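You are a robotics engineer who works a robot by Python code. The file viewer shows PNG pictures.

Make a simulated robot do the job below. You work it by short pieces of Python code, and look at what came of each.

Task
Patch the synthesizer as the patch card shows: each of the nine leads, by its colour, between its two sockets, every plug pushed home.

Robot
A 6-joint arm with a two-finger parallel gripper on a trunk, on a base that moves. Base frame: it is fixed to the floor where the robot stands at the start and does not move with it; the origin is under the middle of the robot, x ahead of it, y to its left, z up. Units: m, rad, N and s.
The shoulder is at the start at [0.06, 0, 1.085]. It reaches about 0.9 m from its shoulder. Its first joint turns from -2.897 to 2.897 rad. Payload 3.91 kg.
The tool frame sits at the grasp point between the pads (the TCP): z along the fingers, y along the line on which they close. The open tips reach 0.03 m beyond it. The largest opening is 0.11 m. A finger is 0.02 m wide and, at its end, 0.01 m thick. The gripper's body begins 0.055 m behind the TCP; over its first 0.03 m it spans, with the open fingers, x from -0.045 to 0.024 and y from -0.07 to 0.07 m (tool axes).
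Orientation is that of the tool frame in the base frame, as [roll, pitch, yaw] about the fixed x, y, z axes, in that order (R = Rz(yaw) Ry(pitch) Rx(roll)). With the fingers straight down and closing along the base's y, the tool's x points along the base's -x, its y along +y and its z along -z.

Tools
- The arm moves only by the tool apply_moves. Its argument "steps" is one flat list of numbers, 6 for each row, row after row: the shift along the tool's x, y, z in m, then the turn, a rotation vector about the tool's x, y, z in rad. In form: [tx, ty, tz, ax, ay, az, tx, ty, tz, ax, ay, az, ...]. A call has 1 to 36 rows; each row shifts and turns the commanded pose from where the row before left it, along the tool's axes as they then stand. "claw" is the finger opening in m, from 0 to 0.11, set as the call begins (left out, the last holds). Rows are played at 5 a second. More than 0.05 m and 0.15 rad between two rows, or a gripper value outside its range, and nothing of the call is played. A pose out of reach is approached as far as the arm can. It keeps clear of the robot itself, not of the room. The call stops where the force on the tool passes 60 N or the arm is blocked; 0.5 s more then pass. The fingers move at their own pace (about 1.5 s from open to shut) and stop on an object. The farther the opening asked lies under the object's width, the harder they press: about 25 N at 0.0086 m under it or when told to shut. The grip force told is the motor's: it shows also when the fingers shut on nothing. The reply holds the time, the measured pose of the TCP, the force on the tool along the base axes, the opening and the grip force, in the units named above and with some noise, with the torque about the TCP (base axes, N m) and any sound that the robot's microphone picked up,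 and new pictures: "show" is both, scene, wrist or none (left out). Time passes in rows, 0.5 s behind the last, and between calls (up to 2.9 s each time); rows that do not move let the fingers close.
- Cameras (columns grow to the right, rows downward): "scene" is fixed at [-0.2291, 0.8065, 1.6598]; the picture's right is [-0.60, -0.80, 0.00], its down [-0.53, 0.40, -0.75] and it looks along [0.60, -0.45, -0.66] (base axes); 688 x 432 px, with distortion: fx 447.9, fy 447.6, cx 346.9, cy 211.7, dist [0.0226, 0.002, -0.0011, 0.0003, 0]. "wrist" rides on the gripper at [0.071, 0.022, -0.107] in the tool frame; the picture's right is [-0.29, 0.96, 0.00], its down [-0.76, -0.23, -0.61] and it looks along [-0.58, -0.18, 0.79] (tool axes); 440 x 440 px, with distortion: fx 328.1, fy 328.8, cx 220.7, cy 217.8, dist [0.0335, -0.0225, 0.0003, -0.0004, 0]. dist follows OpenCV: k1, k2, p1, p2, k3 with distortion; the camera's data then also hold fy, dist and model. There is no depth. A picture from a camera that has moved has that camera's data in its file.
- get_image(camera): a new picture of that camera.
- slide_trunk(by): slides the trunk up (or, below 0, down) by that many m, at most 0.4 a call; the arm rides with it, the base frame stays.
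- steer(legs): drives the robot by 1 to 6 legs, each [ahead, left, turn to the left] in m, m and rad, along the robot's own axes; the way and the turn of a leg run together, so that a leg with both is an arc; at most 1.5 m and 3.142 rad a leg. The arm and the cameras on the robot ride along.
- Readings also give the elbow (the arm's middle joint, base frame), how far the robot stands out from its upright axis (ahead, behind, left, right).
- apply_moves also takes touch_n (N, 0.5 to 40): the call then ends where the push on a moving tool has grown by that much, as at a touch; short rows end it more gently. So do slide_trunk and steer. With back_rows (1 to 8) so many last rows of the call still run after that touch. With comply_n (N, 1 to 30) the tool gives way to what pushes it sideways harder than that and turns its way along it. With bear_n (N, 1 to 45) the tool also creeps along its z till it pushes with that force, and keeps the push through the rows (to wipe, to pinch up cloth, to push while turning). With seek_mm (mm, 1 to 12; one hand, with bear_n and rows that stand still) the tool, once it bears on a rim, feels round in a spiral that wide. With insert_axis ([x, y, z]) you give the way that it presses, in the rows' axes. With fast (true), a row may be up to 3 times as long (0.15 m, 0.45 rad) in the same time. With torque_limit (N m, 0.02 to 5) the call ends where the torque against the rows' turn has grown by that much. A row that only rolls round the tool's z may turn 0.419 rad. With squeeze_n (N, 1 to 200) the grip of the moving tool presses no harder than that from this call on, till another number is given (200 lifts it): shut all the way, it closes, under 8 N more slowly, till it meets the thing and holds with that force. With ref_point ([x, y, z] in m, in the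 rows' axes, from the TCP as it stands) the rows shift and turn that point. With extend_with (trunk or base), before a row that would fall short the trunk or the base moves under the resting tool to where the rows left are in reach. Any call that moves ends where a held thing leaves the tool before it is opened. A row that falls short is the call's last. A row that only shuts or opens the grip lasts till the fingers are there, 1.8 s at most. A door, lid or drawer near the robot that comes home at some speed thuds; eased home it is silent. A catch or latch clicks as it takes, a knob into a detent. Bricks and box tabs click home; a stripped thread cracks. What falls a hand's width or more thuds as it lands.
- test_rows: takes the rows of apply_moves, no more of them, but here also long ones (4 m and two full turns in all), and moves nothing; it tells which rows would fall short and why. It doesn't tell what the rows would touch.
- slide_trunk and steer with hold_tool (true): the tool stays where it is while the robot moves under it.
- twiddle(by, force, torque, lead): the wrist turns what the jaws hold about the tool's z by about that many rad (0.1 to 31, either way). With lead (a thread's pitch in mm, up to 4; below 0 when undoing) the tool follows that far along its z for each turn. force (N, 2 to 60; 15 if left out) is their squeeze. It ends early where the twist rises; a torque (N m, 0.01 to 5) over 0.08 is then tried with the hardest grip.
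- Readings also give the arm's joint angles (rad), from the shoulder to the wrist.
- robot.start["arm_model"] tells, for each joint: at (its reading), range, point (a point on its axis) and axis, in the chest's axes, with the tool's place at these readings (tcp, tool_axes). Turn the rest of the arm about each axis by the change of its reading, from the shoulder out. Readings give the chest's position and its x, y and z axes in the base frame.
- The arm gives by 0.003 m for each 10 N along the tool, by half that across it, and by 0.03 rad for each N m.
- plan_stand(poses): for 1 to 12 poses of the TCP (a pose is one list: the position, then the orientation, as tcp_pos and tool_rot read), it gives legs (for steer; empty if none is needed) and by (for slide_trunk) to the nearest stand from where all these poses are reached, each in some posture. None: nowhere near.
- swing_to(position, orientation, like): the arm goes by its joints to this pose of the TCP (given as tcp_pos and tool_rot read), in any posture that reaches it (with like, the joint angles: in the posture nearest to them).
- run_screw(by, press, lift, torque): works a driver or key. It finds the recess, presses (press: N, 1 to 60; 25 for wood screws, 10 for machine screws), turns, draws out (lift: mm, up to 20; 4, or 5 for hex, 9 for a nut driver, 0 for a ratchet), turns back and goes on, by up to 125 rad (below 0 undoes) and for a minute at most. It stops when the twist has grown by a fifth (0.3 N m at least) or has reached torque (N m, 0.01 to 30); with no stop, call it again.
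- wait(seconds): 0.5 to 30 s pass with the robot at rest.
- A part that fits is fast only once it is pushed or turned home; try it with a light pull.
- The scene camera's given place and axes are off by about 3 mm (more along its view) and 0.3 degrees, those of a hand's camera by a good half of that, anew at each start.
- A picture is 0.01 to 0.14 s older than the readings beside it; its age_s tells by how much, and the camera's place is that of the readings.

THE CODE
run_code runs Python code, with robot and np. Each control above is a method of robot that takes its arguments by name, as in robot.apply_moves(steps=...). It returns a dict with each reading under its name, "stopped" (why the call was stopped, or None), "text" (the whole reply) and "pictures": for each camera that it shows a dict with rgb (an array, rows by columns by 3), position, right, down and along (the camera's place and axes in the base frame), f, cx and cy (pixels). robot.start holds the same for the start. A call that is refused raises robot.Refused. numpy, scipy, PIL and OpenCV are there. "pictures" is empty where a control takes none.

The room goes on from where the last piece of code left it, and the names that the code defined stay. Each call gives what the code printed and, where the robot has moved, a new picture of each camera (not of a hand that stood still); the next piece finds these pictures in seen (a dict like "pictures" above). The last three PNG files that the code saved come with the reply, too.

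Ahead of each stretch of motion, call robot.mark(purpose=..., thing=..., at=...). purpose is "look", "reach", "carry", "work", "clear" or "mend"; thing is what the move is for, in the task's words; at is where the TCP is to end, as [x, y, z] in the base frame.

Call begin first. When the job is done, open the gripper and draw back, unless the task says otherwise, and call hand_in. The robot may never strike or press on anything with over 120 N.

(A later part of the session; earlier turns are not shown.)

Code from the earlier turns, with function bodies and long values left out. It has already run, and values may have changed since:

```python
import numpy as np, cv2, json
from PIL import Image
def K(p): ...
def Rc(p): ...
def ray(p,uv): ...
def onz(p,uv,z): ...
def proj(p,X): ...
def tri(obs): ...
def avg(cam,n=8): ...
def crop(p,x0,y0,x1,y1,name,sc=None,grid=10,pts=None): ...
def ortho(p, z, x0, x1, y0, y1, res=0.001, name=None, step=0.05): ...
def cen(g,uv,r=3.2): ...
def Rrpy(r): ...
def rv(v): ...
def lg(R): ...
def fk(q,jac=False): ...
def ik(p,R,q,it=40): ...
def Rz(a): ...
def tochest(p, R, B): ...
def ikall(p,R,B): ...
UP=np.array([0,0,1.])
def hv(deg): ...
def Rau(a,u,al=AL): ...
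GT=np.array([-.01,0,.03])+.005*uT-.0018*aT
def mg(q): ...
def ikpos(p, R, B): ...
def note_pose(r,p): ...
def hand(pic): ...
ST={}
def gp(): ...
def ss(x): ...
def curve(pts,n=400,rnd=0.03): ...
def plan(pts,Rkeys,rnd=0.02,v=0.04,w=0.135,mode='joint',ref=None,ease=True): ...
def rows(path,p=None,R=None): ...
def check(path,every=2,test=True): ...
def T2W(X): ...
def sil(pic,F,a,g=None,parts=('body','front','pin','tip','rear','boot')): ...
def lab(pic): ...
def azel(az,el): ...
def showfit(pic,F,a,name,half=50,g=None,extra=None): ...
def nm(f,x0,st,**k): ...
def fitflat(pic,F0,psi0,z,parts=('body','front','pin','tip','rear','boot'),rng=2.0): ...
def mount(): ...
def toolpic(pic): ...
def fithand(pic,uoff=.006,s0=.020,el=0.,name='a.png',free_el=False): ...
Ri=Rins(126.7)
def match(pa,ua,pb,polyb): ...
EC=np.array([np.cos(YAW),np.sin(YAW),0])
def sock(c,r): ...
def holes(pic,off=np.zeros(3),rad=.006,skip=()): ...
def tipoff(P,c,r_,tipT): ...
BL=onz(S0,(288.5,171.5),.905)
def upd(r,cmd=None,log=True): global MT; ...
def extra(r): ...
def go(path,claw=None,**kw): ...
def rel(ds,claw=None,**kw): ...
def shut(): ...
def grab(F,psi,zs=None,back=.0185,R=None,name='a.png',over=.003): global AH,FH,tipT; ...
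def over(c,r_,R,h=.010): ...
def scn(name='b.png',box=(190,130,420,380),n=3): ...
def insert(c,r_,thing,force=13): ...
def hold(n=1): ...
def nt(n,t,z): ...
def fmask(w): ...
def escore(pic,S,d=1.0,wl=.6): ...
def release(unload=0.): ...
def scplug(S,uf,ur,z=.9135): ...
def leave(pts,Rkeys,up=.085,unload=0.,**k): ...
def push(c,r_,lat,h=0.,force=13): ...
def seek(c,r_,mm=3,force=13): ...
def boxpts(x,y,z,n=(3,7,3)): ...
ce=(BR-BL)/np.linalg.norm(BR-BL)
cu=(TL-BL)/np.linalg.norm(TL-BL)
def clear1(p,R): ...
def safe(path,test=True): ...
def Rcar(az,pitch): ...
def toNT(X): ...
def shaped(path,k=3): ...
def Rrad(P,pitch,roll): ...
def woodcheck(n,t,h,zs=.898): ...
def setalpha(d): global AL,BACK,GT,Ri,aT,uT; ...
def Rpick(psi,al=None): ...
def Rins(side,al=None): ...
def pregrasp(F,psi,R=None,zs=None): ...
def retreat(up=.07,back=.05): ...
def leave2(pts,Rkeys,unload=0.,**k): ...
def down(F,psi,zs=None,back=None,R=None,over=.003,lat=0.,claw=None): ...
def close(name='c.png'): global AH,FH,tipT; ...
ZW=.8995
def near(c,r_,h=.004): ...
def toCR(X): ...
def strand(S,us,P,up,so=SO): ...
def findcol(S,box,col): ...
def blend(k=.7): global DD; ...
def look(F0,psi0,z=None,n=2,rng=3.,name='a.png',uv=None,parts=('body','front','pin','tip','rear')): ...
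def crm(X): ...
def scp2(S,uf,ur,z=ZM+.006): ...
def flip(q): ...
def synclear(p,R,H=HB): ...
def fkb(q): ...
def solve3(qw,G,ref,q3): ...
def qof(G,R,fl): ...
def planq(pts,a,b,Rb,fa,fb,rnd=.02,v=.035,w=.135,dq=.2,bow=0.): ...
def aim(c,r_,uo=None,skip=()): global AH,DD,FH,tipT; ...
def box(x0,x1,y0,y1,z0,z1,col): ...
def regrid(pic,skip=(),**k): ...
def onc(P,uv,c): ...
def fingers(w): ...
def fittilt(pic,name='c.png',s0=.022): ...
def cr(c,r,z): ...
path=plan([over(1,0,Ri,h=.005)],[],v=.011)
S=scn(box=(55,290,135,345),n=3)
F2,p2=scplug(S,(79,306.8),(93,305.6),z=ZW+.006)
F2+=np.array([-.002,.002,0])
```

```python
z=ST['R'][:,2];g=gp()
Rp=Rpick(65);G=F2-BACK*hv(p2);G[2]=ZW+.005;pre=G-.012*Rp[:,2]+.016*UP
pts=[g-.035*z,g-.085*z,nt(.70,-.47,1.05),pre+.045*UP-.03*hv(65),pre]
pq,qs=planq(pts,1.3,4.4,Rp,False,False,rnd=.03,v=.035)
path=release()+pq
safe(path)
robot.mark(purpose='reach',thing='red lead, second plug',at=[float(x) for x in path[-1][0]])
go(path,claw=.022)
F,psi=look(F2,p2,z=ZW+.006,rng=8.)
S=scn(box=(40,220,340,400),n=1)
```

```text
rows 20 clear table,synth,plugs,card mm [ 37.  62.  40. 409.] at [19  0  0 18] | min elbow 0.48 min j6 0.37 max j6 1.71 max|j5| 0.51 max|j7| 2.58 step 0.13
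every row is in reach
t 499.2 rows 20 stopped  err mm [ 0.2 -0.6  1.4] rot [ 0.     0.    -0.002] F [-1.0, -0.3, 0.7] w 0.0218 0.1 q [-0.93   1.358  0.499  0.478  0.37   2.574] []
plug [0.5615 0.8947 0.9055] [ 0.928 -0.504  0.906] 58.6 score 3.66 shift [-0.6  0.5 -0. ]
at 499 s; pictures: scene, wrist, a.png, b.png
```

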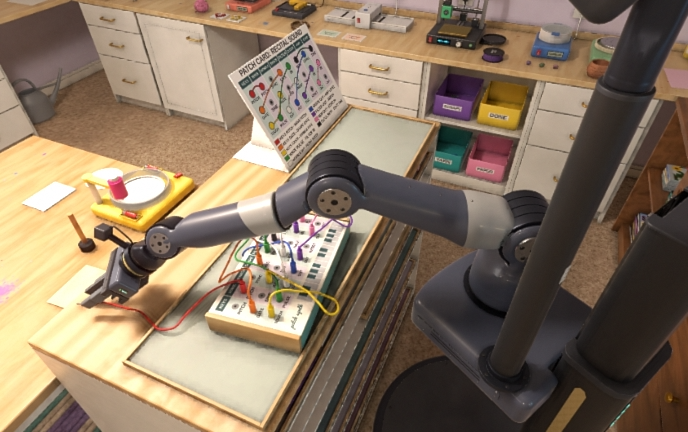

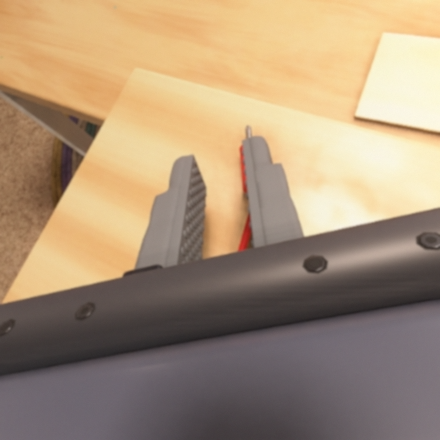

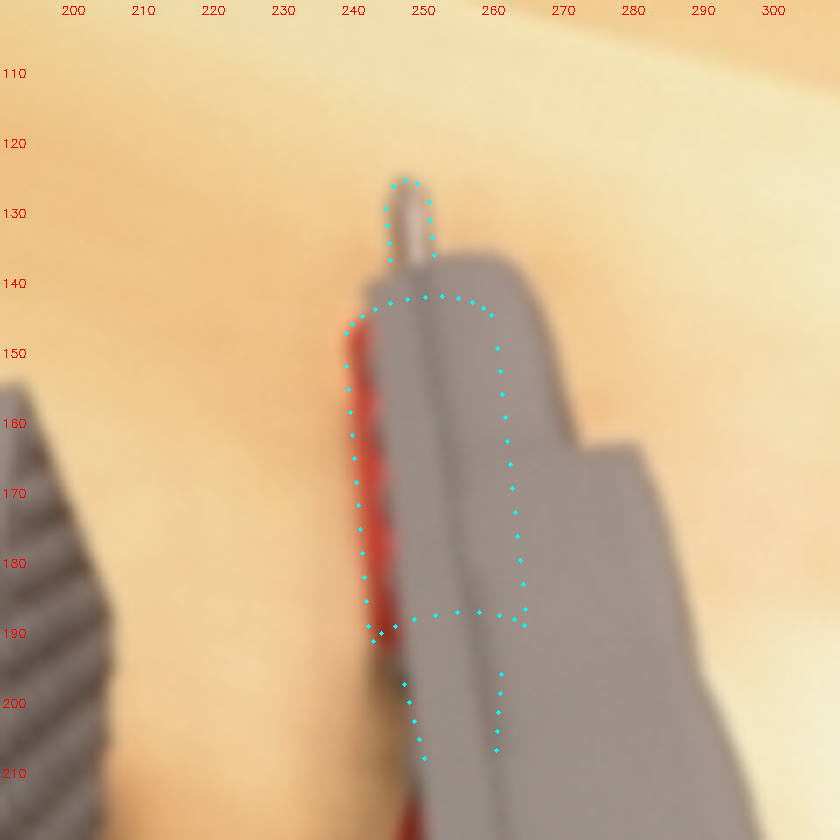

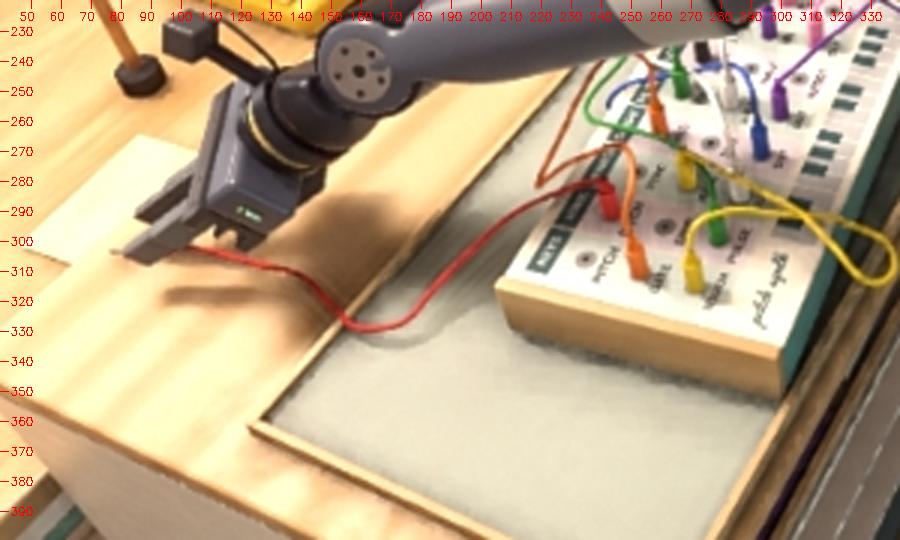

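```python
F1,psi1=look(F,psi,z=ZW+.006,rng=3.);print('moved',np.linalg.norm(F1-F))
Rp=Rpick(64);G=F1-.0205*hv(psi1);G[2]=ZW+.005
print(ikpos(G-Rp@GT,Rp,ST['B']).round(2))
path=plan([G+.02*UP-.004*hv(psi1)],[(0,1,Rp,'slerp')],v=.008);go(path)
F,psi=look(F1,psi1,z=ZW+.006,rng=3.)
if abs((F-F1)@hv(psi+90))<.003:
    st,z=down(F,psi,zs=ZW,R=Rp,back=.0205)
    if st and z<.9085: close()
```

```text
plug [0.5613 0.8945 0.9055] [ 0.928 -0.504  0.906] 58.7 score 3.61 shift [-0.6  0.5 -0. ]
moved 0.00024190326784080785
[-0.92  1.45  0.39  0.44  0.39  2.61]
t 500.1 rows 3 stopped  err mm [ 1.6 -0.4  0.4] rot [-0.001  0.001  0.001] F [0.0, 0.1, -1.0] w 0.0218 0.0 q [-0.916  1.389  0.44   0.443  0.396  2.611] []
plug [0.5614 0.894  0.9055] [ 0.928 -0.503  0.906] 58.2 score 4.14 shift [-1.4  0.1 -0. ]
t 502.5 rows 10 stopped stopped in row 9: the force on the tool changed by as much a err mm [ 1.  -0.6  3.2] rot [-0.002  0.001  0.001] F [-0.5, -0.2, 1.0] w 0.0218 0.0 q [-0.918  1.436  0.405  0.454  0.386  2.601] []
grip z 0.9045
t 503.1 rows 1 stopped  err mm [-0.1 -0.6  0.4] rot [-0.002  0.001  0.001] F [1.1, -1.2, 1.5] w 0.0105 24.5 q [-0.918  1.433  0.412  0.456  0.384  2.599] []
in hand: s,y,yaw [19.55  0.33  0.54] score 4.15 tip px [215.  120.8]
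at 503 s; pictures: scene, wrist, a.png, c.png
```

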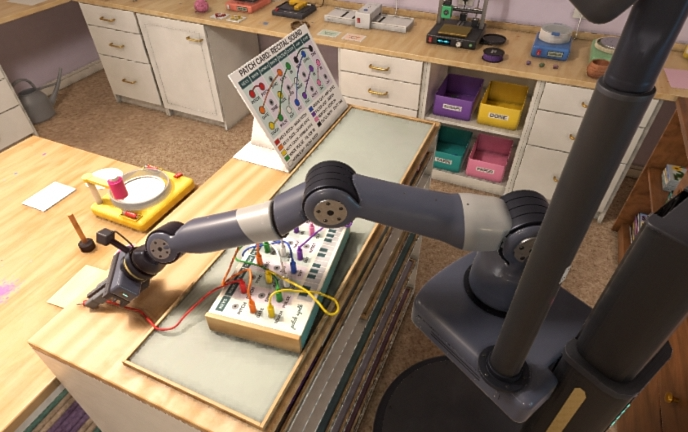

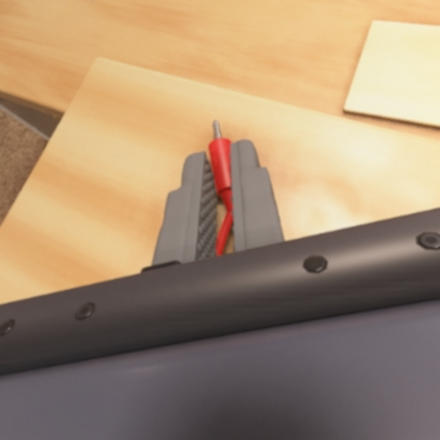

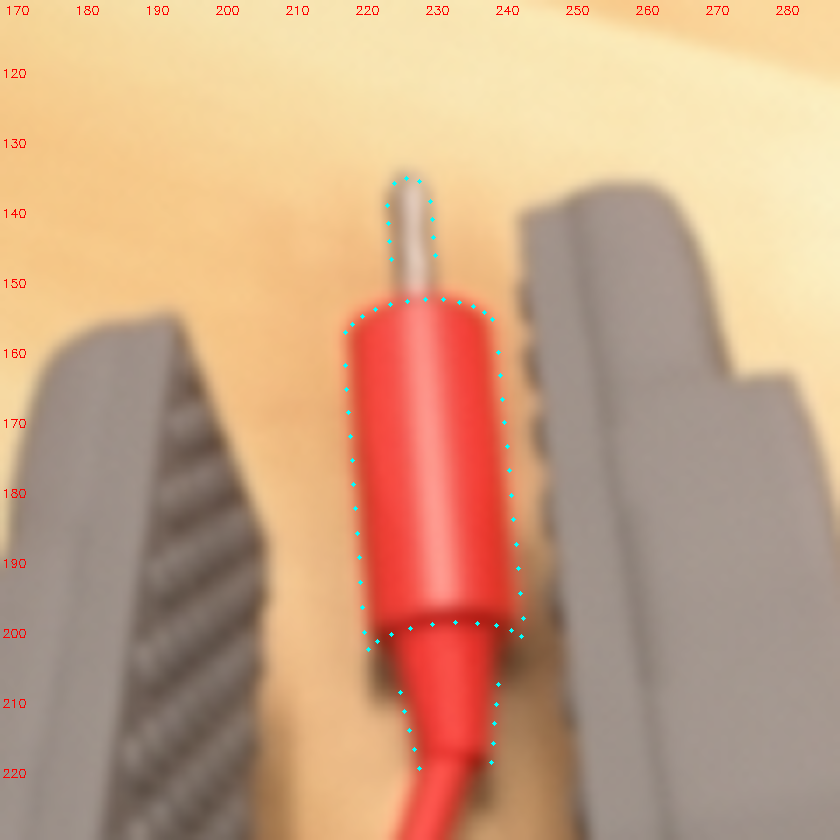

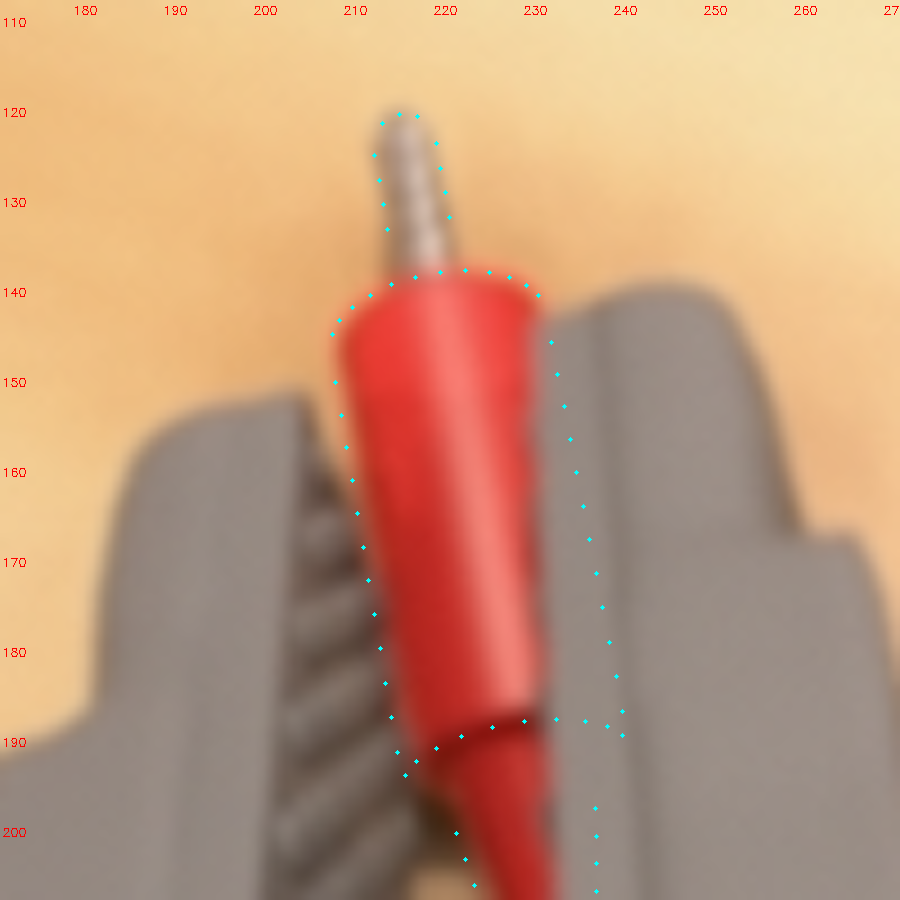

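```python
g=gp();e=over(0,0,Ri,h=.008)
pts=[g+.035*UP,nt(.845,-.50,1.035),nt(.715,-.51,1.105),nt(.62,-.445,1.065),e+.02*UP-.004*EC,e]
path,qs=planq(pts,.8,5.2,Ri,False,False,rnd=.03,v=.032)
safe(path)
robot.mark(purpose='carry',thing='red lead, second plug',at=[float(x) for x in path[-1][0]])
go(path);aim(0,0);blend(1.)
S=scn(box=(100,230,340,420),n=1)
```

```text
rows 21 clear table,synth,plugs,card mm [ 29.  84.  74. 403.] at [0 0 0 0] | min elbow 0.43 min j6 0.39 max j6 1.73 max|j5| 0.49 max|j7| 2.62 step 0.09
every row is in reach
t 508.1 rows 21 stopped  err mm [-2.4 -0.4  0.1] rot [ 0.    -0.002 -0.002] F [0.5, -0.4, 0.4] w 0.0105 25.0 q [-1.274  1.051  0.764 -0.485  1.702  2.236] []
grid {(0, 0): 0.04, (1, 1): 0.05} shift mm [1.67 0.25 0.55] rot [ 0.0003 -0.0001 -0.0003]
in hand: s,y,yaw [18.96  1.5  -1.27] score 3.65 tip px [215.4 121.7]
tip - socket (right,front,up) mm [-0.79  1.63  8.42] axis [0.    0.021]
use [-0.06  0.19  8.42]
at 508 s; pictures: scene, wrist, a.png, b.png
```

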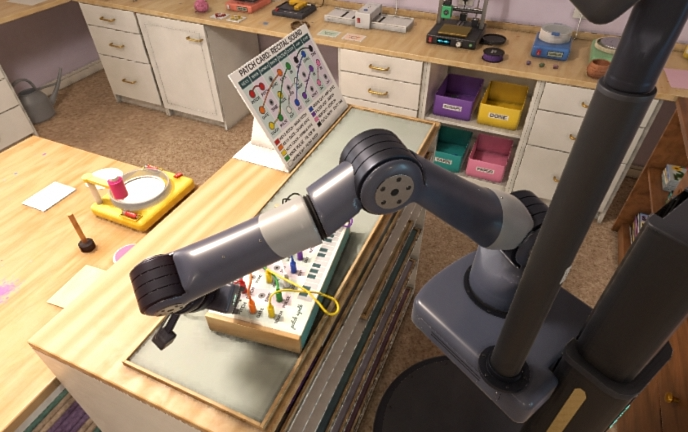

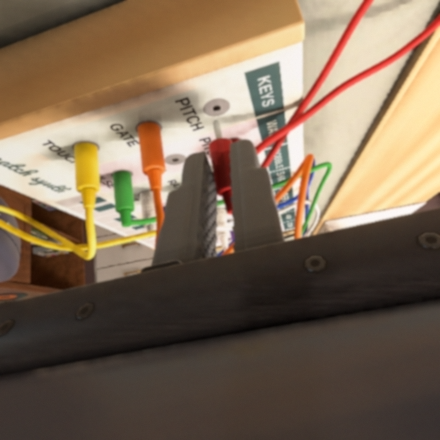

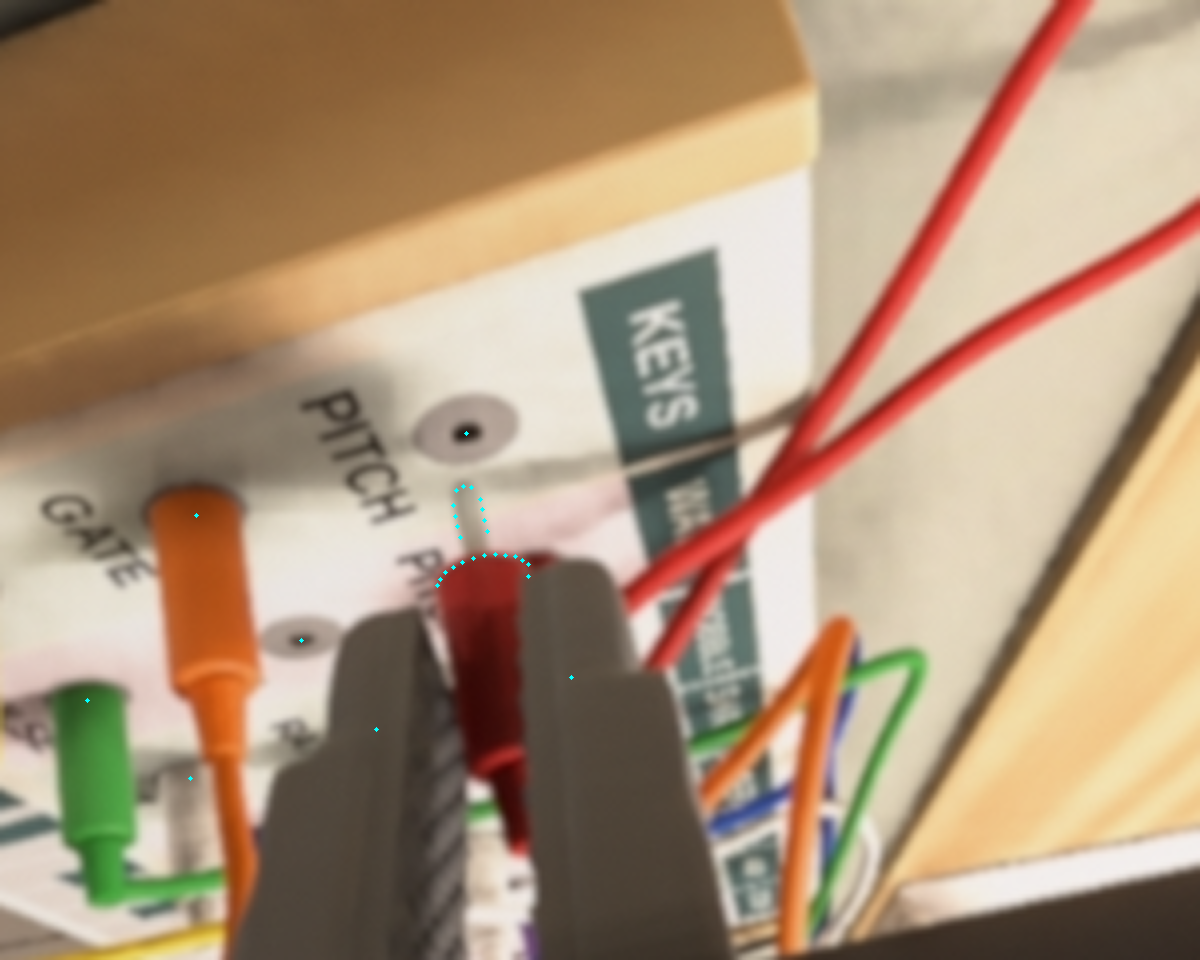

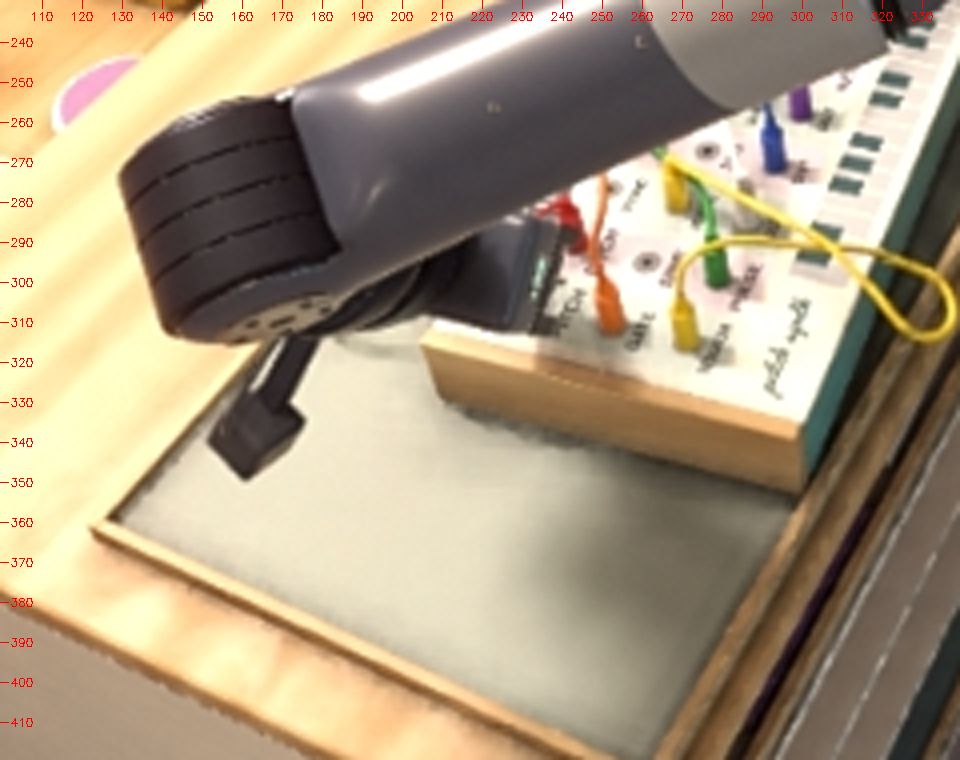

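```python
r=insert(0,0,'red lead, plug into KEYS PITCH')
print(r['text'] if isinstance(r,dict) else r)
```

```text
t 511.9 rows 15 stopped stopped in row 15: the force on the tool changed by as much  err mm [-0.7  1.   5.9] rot [-0.001 -0.001 -0.001] F [0.3, -0.2, 1.8] w 0.0104 24.7 q [-1.272  1.08   0.775 -0.485  1.665  2.251] ['heard: snap']
no sockets found, readings only
tip - socket (right,front,up) mm [ -2.16   0.28 -13.85] axis [0.    0.022]
SNAP (0, 0)
time_s: 511.9
tcp_pos: [0.3131, 0.6752, 0.9912]
tool_rot: [3.14, 0.613, 2.21]
contact_force: [0.3, -0.2, 1.8]
moment: [-0.04, 0.0, 0.01]
width: 0.0104
finger_force: 24.7
joint angles: [-1.272, 1.08, 0.0, 0.775, -0.485, 1.665, 2.251]
elbow: [0.1513, 0.4679, 1.2832]
joints allow a turn about the tool's z of: [0.698, -5.236]
trunk travel left (down, up): [-0.525, 0.065]
robot x, y, heading: [-0.0016, 0.1773, -0.01]
stands out: [0.351, 0.296, 0.653, 0.296]
chest position: [-0.0011, 0.1762, 1.0848]
chest axes: [[1.0, -0.0015, -0.0001], [0.0015, 1.0, -0.0018], [0.0001, 0.0018, 1.0]]
heard: snap
stopped in row 15: the force on the tool changed by as much as was asked; the commanded pose now lies on the row's line, as far along as the tool got
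at 512 s; pictures: scene, wrist, a.png
```

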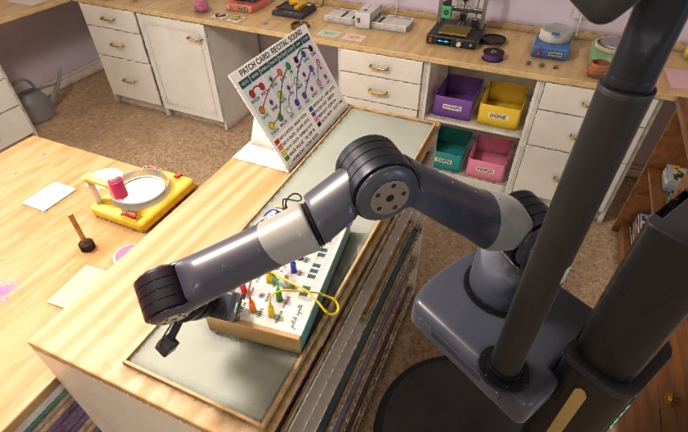

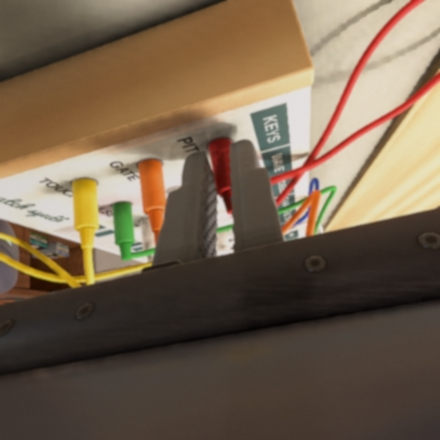

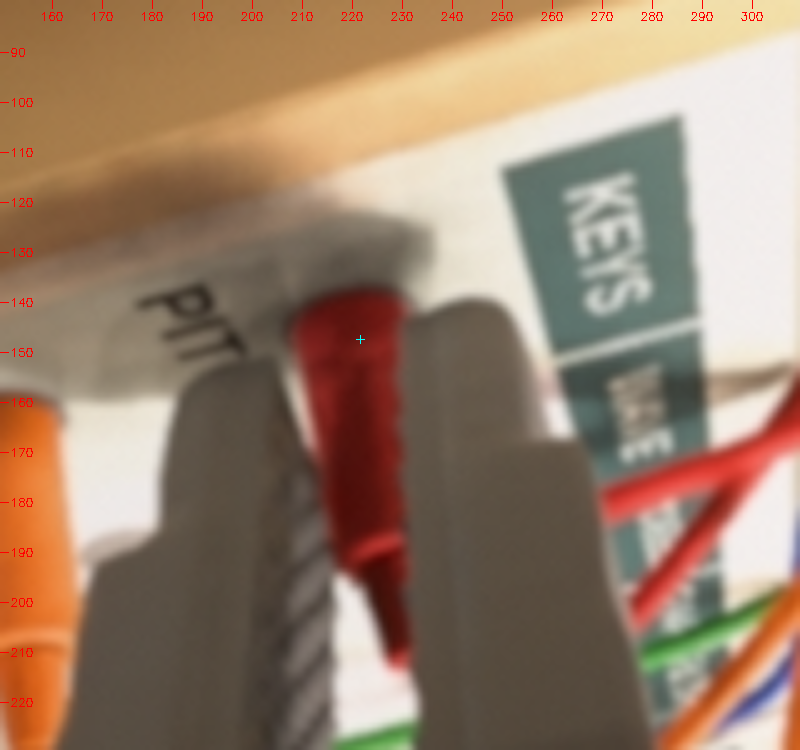

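```python
print(ST.keys(), gp(), toNT(gp()), ST['R'])
```

```text
dict_keys(['p', 'R', 'B', 'q', 'r', 'pm', 'Rm', 'W', 'P', 'S']) [0.32504324 0.65943112 0.97366067] [ 0.607 -0.415  0.974] [[-4.88821288e-01  8.02133328e-01  3.42980864e-01]
 [ 6.57034742e-01  5.97144825e-01 -4.60134117e-01]
 [-5.73898158e-01  4.26991740e-04 -8.18926567e-01]]
at 512 s; pictures: none, as the robot has not moved
```

```python
SK=np.array([sock(c,r) for c in range(8) for r in range(3)])
print([toNT(SK[i]) for i in (0,2,21,23)], GT, robot.start['tcp_pos'], robot.start['tool_rot'])
cp=np.array([0.071,0.022,-0.107]);cr=np.array([-0.29,0.96,0]);cd=np.array([-0.76,-0.23,-0.61]);ca=np.array([-0.58,-0.18,0.79])
def wproj(p,R,X):
    d=(X-(p+R@cp))@R; z=d@ca
    return np.c_[220.7+328*(d@cr)/z,217.8+328*(d@cd)/z],z
res=[]
for n in np.arange(.40,.62,.02):
  for t in np.arange(-.32,-.04,.02):
    for z in (1.13,1.16,1.19):
      P=nt(n,t,z)
      for pitch in np.radians([-10,0,10,20,30]):
        for roll in np.radians([-40,-25,-10,0,10,25,40]):
            try: R=Rrad(P,pitch,roll)
            except Exception as e: continue
            uv,zz=wproj(P-R@GT,R,np.r_[SK,SK+UP*.03])
            m=min(uv[:,0].min(),440-uv[:,0].max(),uv[:,1].min(),((290-80*uv[:,0]/440)-uv[:,1]).min())
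            if m>12: res.append((np.ptp(uv[:,0]),m,n,t,z,np.degrees(pitch),np.degrees(roll)))
res=np.array(sorted(res,reverse=True));np.set_printoptions(suppress=True,linewidth=160);print(len(res));print(res[:30].round(2))
```

```text
[array([ 0.608, -0.413,  0.952]), array([ 0.533, -0.403,  0.952]), array([ 0.642, -0.149,  0.952]), array([ 0.567, -0.139,  0.952])] [-0.00693668  0.          0.02565764] [0.3984, 0.01, 1.2451] [-3.14, 0.0, 3.141]
0
[]
at 512 s; pictures: none, as the robot has not moved
```

```python
res=[]
for n in np.arange(.36,.62,.02):
  for t in np.arange(-.32,-.02,.02):
    for z in (1.10,1.13,1.16):
      P=nt(n,t,z)
      for pitch in (50,60,70,80,89):
        for roll in (-60,-45,-30,-15,0,15,30,45,60):
            R=Rrad(P,pitch,roll)
            uv,zz=wproj(P-R@GT,R,np.r_[SK,SK+UP*.03])
            m=min(uv[:,0].min(),440-uv[:,0].max(),uv[:,1].min(),((280-80*uv[:,0]/440)-uv[:,1]).min())
            if m>15 and zz.min()>0: res.append((np.ptp(uv[:,0]),m,n,t,z,pitch,roll))
res=np.array(sorted(res,reverse=True));print(len(res));print(res[:40].round(2))
```

```text
1342
[[384.34  24.43   0.58  -0.28   1.1   89.     0.  ]
 [377.76  16.38   0.56  -0.26   1.1   80.   -15.  ]
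 [364.89  32.06   0.56  -0.28   1.1   89.     0.  ]
 [363.63  19.65   0.54  -0.28   1.1   80.     0.  ]
 [362.95  21.81   0.56  -0.28   1.1   89.   -15.  ]
 [360.87  27.05   0.54  -0.26   1.1   80.     0.  ]
 [356.96  17.5    0.56  -0.26   1.1   89.   -15.  ]
 [356.29  40.85   0.52  -0.26   1.1   70.     0.  ]
 [355.85  28.82   0.54  -0.26   1.1   80.   -15.  ]
 [355.12  29.67   0.52  -0.26   1.1   70.   -15.  ]
 [354.3   16.63   0.5   -0.26   1.1   60.   -15.  ]
 [350.88  28.86   0.5   -0.26   1.1   60.     0.  ]
 [348.39  21.34   0.58  -0.28   1.13  89.     0.  ]
 [347.35  28.09   0.54  -0.28   1.1   89.     0.  ]
 [347.02  21.49   0.5   -0.24   1.1   60.     0.  ]
 [346.93  27.51   0.52  -0.24   1.1   70.   -15.  ]
 [346.86  25.59   0.54  -0.26   1.1   89.     0.  ]
 [343.64  26.74   0.52  -0.28   1.1   80.     0.  ]
 [343.31  25.36   0.56  -0.3    1.1   89.    15.  ]
 [343.27  32.01   0.5   -0.24   1.1   60.   -15.  ]
 [341.16  16.97   0.58  -0.26   1.13  89.   -15.  ]
 [340.41  39.4    0.52  -0.26   1.1   80.     0.  ]
 [339.32  15.27   0.52  -0.28   1.13  70.     0.  ]
 [336.56  15.76   0.52  -0.26   1.1   80.   -15.  ]
 [335.25  33.41   0.54  -0.28   1.13  80.     0.  ]
 [334.61  20.53   0.56  -0.3    1.13  89.     0.  ]
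 [333.95  23.38   0.52  -0.26   1.13  70.     0.  ]
 [333.95  48.07   0.5   -0.26   1.1   70.     0.  ]
 [333.92  31.75   0.5   -0.26   1.1   70.   -15.  ]
 [333.37  23.47   0.48  -0.22   1.1   50.   -15.  ]
 [333.14  15.54   0.54  -0.24   1.13  80.     0.  ]
 [332.75  36.98   0.54  -0.26   1.13  80.     0.  ]
 [332.37  48.34   0.56  -0.28   1.13  89.     0.  ]
 [332.21  32.7    0.56  -0.26   1.13  89.     0.  ]
 [332.06  19.22   0.48  -0.26   1.1   60.   -15.  ]
 [331.71  27.52   0.5   -0.24   1.1   70.     0.  ]
 [330.93  33.62   0.54  -0.28   1.1   89.    15.  ]
 [330.18  26.06   0.56  -0.28   1.13  89.   -15.  ]
 [328.61  35.6    0.54  -0.3    1.1   89.    15.  ]
 [328.42  28.55   0.54  -0.26   1.13  80.   -15.  ]]
at 512 s; pictures: none, as the robot has not moved
```

```python
z=ST['R'][:,2]; g=gp()
PE=nt(.50,-.23,1.14);RE=Rrad(PE,70,0)
a=g-.035*z;b=g-.085*z;print(toNT(a),toNT(b))
c=nt(.575,-.45,1.11)
path,qs=planq([a,b,c,nt(.53,-.36,1.15),PE],1.5,5,RE,False,False,rnd=.03)
print(qs.round(2)[::2]);full=release(0.)+path;safe(full)
for p,R in full: print(toNT(p+R@GT),end=' ')
```

```text
[ 0.604 -0.435  1.002] [ 0.601 -0.463  1.043]
[[-1.28  1.09  0.72 -0.48  1.71  2.24]
 [-1.32  1.05  0.62 -0.47  1.81  2.14]
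 [-1.33  0.92  0.73 -0.42  1.73  1.92]
 [-1.31  0.78  0.87 -0.37  1.64  1.69]
 [-1.28  0.64  1.02 -0.31  1.55  1.43]
 [-1.23  0.5   1.17 -0.25  1.45  1.15]
 [-1.16  0.36  1.33 -0.19  1.34  0.85]
 [-1.06  0.22  1.49 -0.11  1.22  0.53]
 [-0.92  0.09  1.66 -0.04  1.1   0.18]
 [-0.8  -0.01  1.77  0.    1.03 -0.01]]
rows 20 clear table,synth,plugs,card mm [ 97.  72.  65. 444.] at [ 0  0  0 19] | min elbow 0.62 min j6 1.03 max j6 1.81 max|j5| 0.48 max|j7| 2.25 step 0.17
every row is in reach
[ 0.607 -0.415  0.974] [ 0.606 -0.425  0.988] [ 0.603 -0.443  1.016] [ 0.599 -0.453  1.039] [ 0.594 -0.456  1.058] [ 0.588 -0.455  1.075] [ 0.582 -0.45   1.089] [ 0.575 -0.443  1.102] [ 0.569 -0.434  1.112] [ 0.562 -0.422  1.12 ] [ 0.555 -0.409  1.128] [ 0.548 -0.395  1.134] [ 0.541 -0.38   1.139] [ 0.534 -0.363  1.144] [ 0.528 -0.345  1.146] [ 0.522 -0.324  1.147] [ 0.516 -0.299  1.145] [ 0.51  -0.272  1.143] [ 0.503 -0.241  1.141] [ 0.5  -0.23  1.14]
at 512 s; pictures: scene, wrist
```

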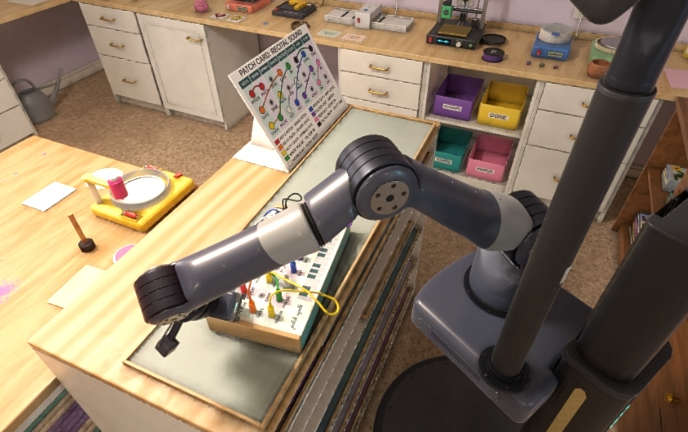

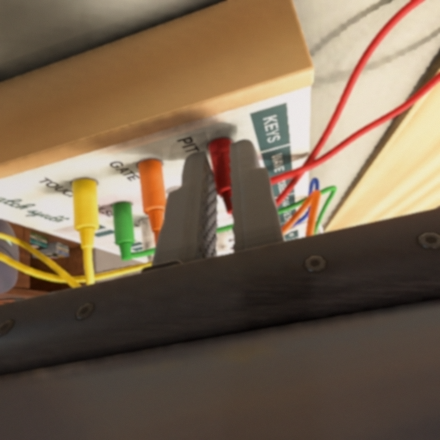

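```python
robot.mark(purpose='clear',thing='red lead',at=[float(x) for x in (PE-RE@GT).round(3)])
r=go(full[:6],claw=.022)
if not r['stopped'] and np.linalg.norm(r['contact_force'])<3:
    r=go(full[6:],claw=.09)
    Wf=avg('wrist',8);crop(Wf,0,0,440,300,'a.png',sc=3,grid=20)
    Sf=scn(box=(180,170,400,360),n=8)
```

```text
t 513.8 rows 6 stopped  err mm [ 1.4 -1.5  1. ] rot [ 0.002 -0.     0.004] F [-0.6, -0.3, 0.4] w 0.0221 0.1 q [-1.323  0.906  0.74  -0.421  1.721  1.92 ] []
t 516.9 rows 14 stopped  err mm [ 0.5 -2.6 -1.6] rot [ 0.002  0.005 -0.002] F [-0.6, -0.9, -0.6] w 0.0901 0.0 q [-0.792 -0.009  1.78   0.009  1.023 -0.009] []
at 517 s; pictures: scene, wrist, a.png, b.png
```

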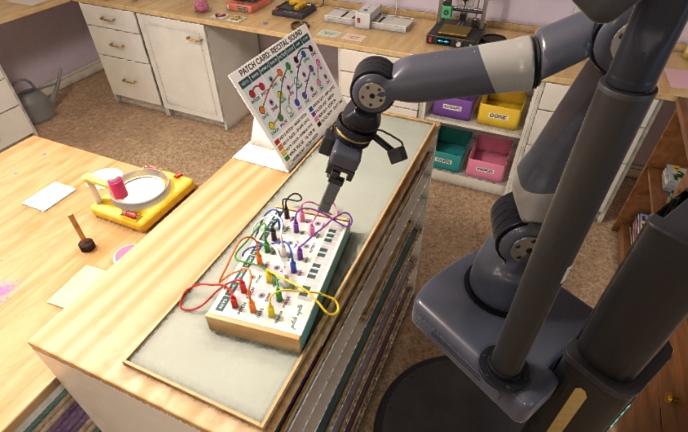

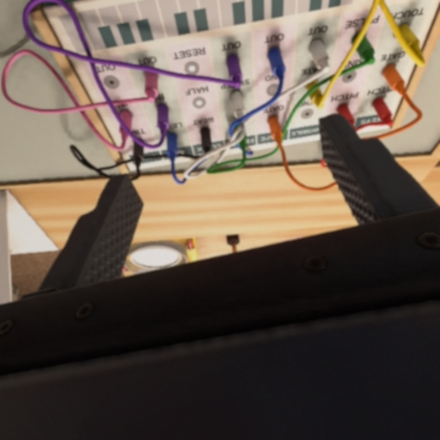

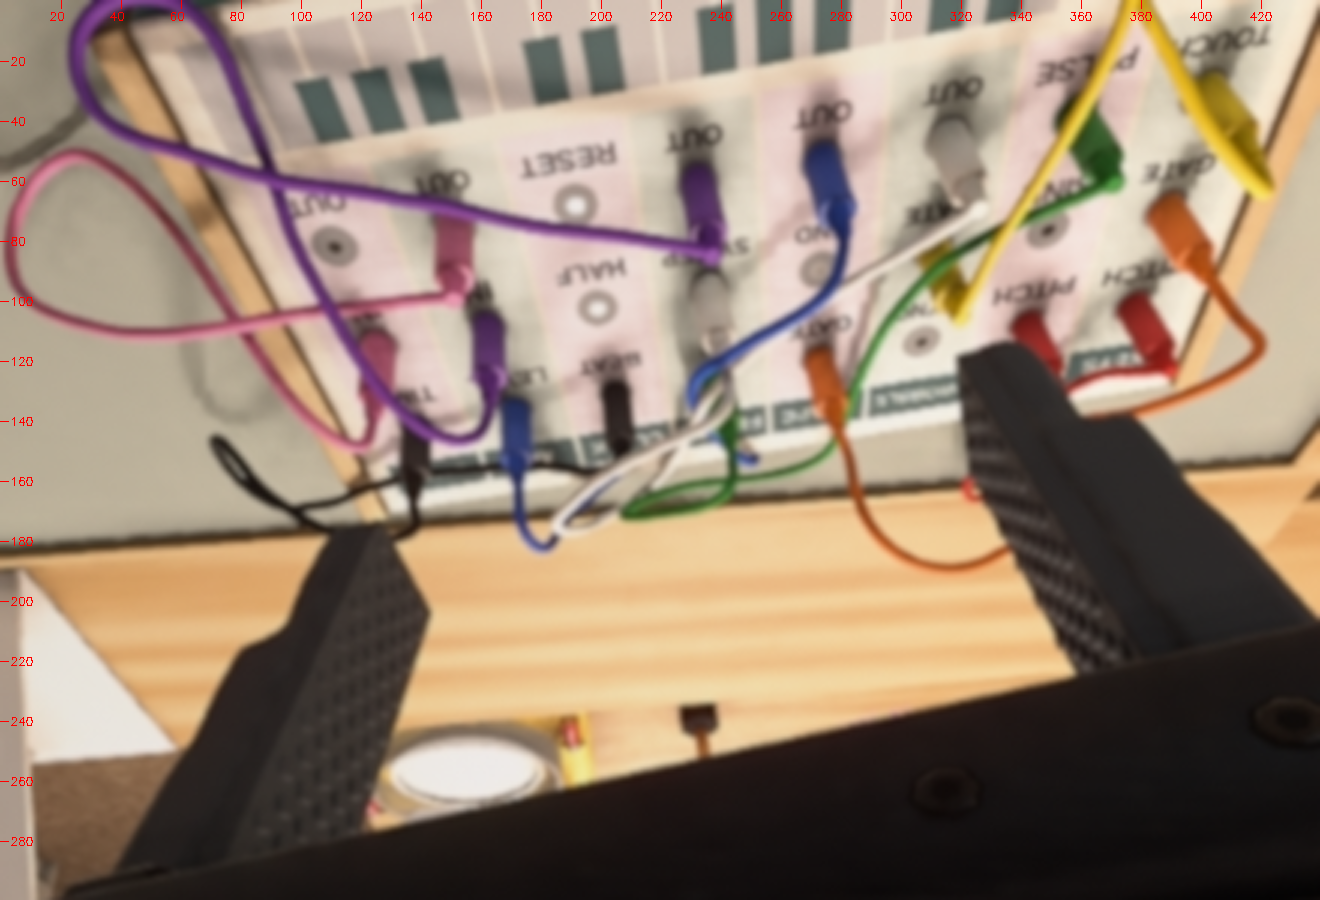

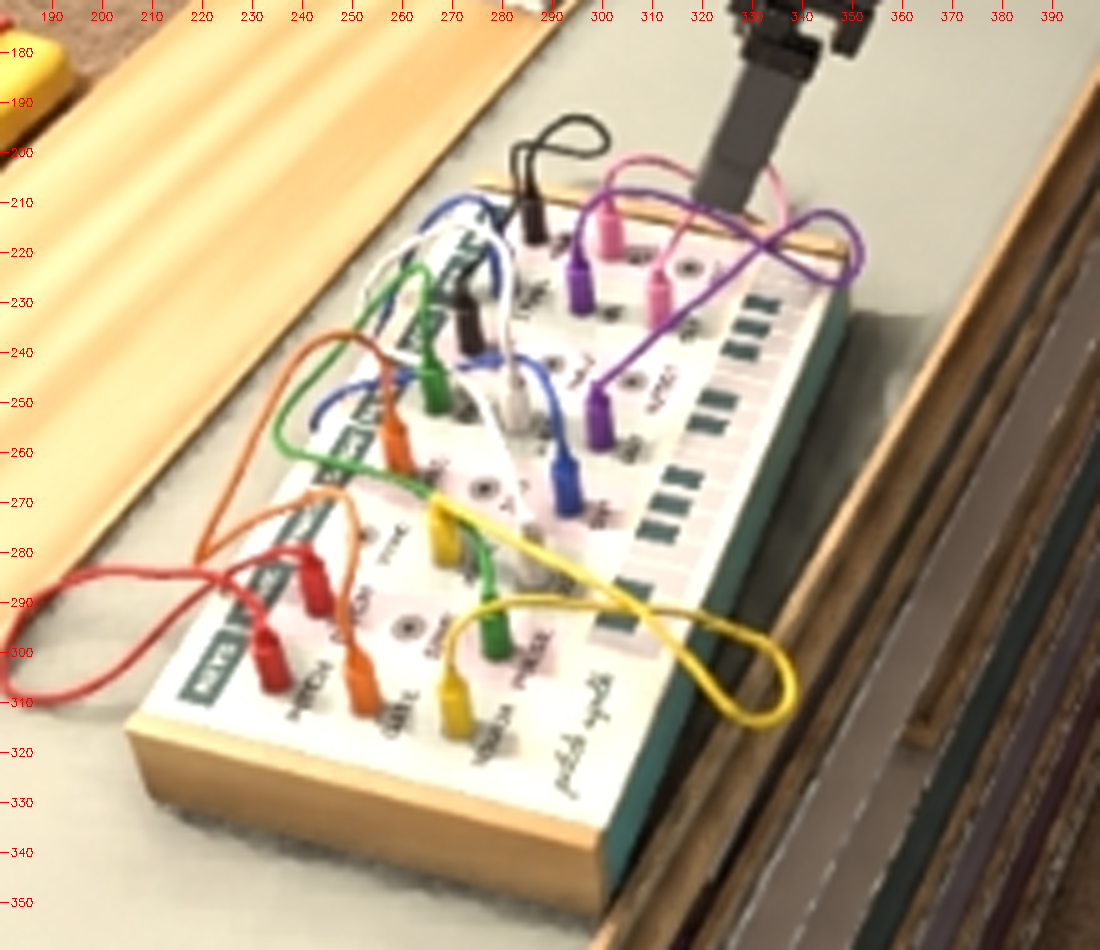

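```python
S=avg('scene',24)
def sproj(p,X):
    X=np.atleast_2d(X);Rm=np.array([p['right'],p['down'],p['along']]);d=(X-np.array(p['position']))@Rm.T
    K=np.array([[447.9,0,346.9],[0,447.6,211.7],[0,0,1]]);uv,_=cv2.projectPoints(d,np.zeros(3),np.zeros(3),K,np.array([0.0226,0.002,-0.0011,0.0003,0]));return uv[:,0]
A,Bv=np.meshgrid(np.linspace(-.01,.436,1115),np.linspace(.312,-.01,805))
X=BL+A.reshape(-1,1)*ce+Bv.reshape(-1,1)*cu
uv=sproj(S,X).reshape(805,1115,2).astype(np.float32)
im=cv2.remap(S['rgb'],uv[...,0],uv[...,1],cv2.INTER_CUBIC);Image.fromarray(im).save('a.png')
crop(S,200,190,340,330,'b.png',sc=8,grid=10,pts=sproj(S,SK))
s0=robot.start['pictures']['scene']['rgb']
Image.fromarray(np.vstack([cv2.resize(s0,None,fx=1.5,fy=1.5,interpolation=cv2.INTER_CUBIC),cv2.resize(S['rgb'],None,fx=1.5,fy=1.5,interpolation=cv2.INTER_CUBIC)])).save('c.png')
```

```text
at 517 s; pictures: a.png, b.png, c.png
```

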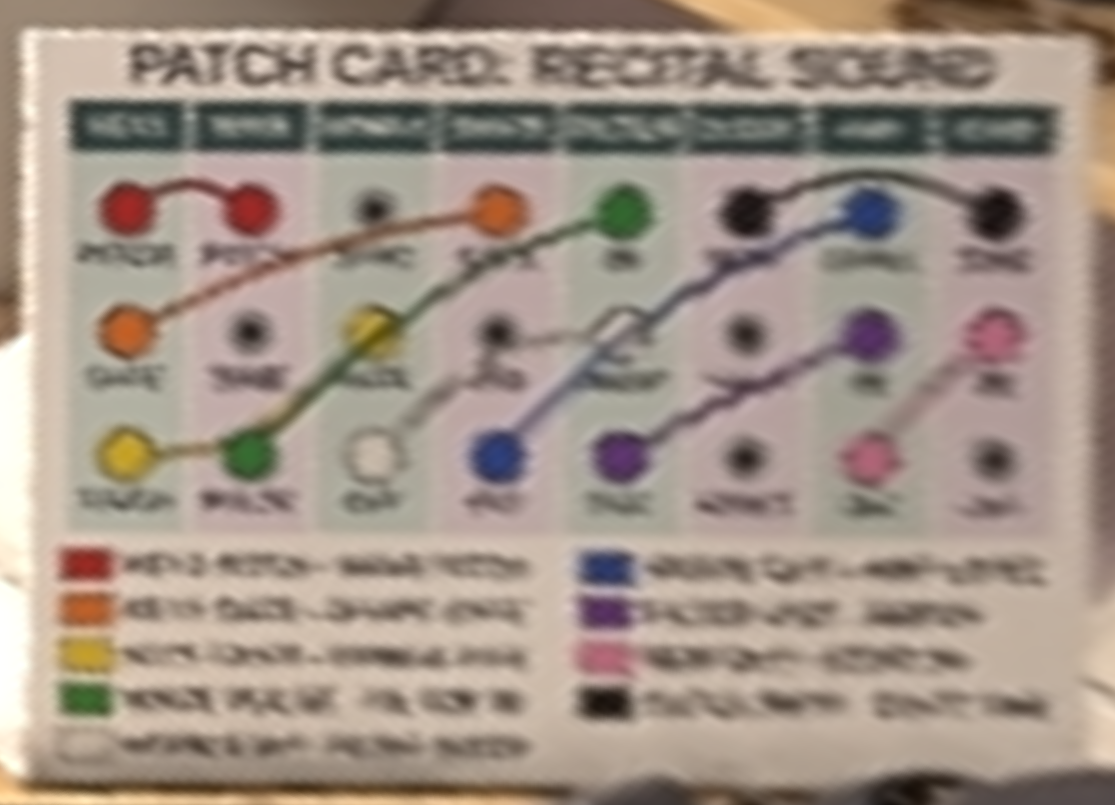

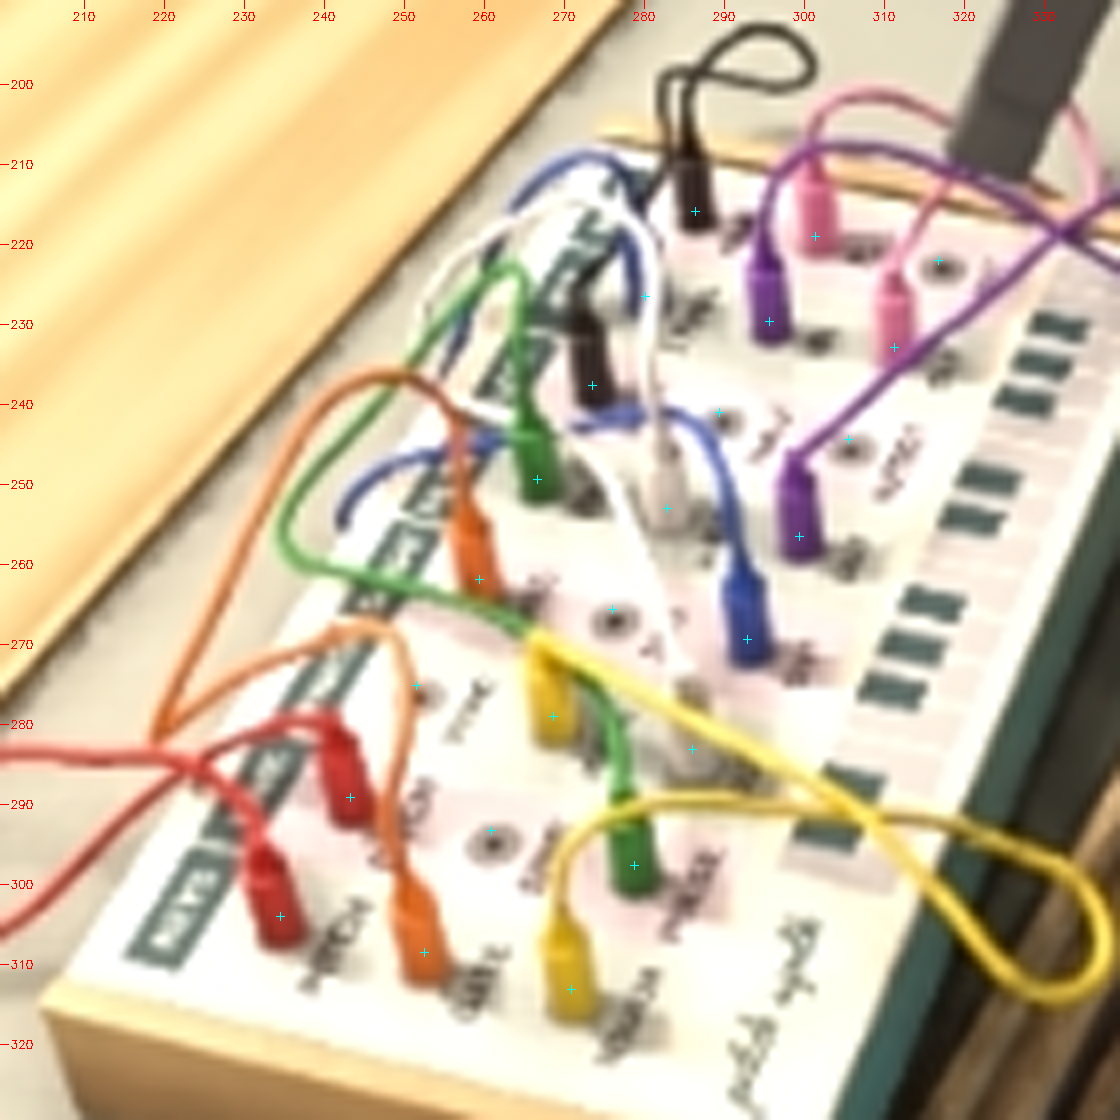

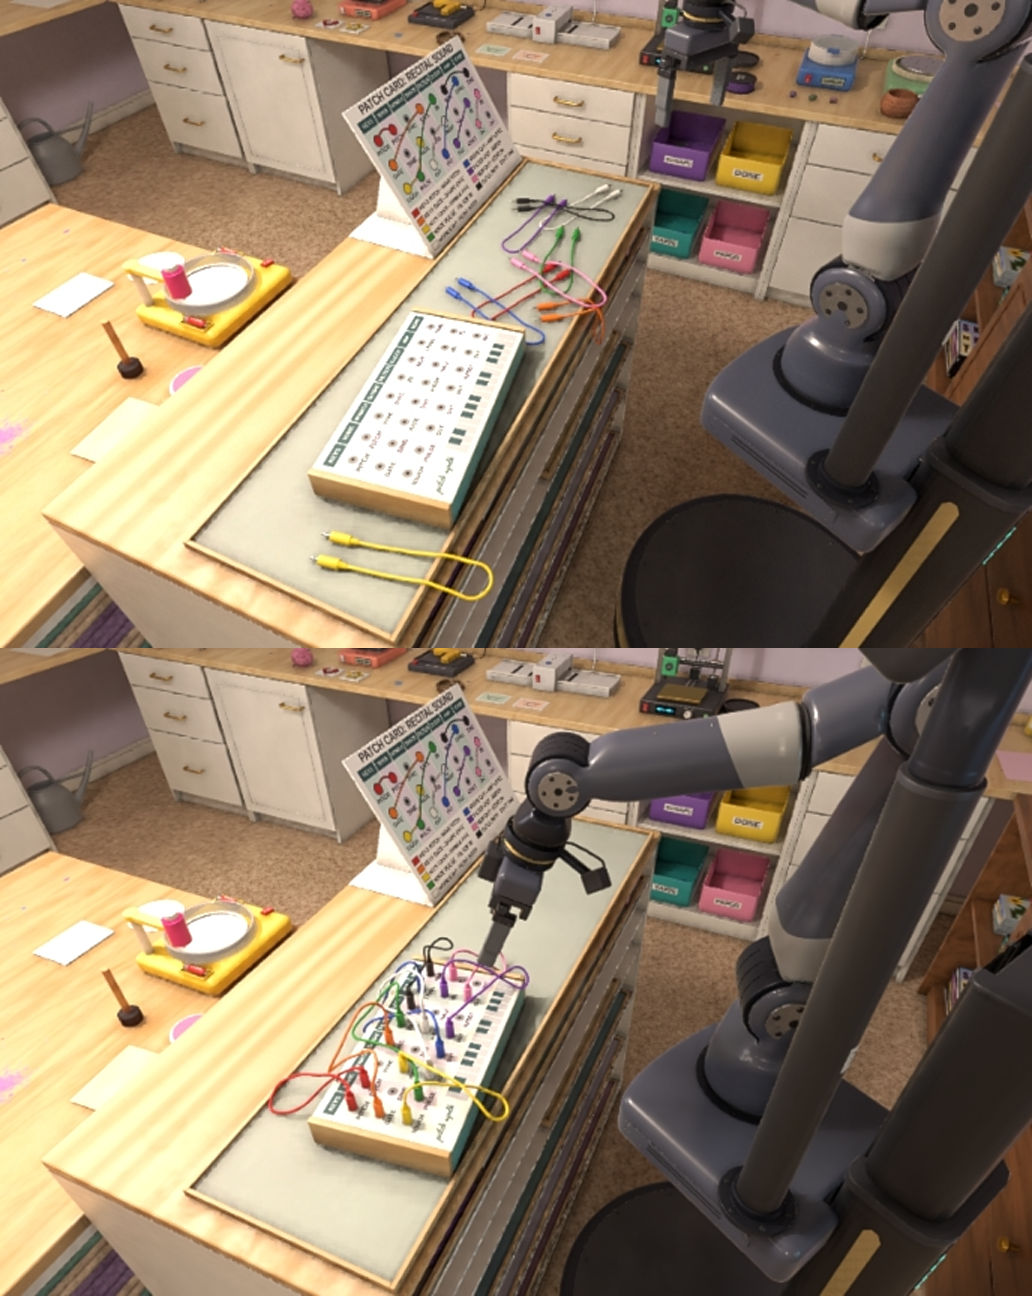

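Request:
hand_in()

```text
Handed in.
```

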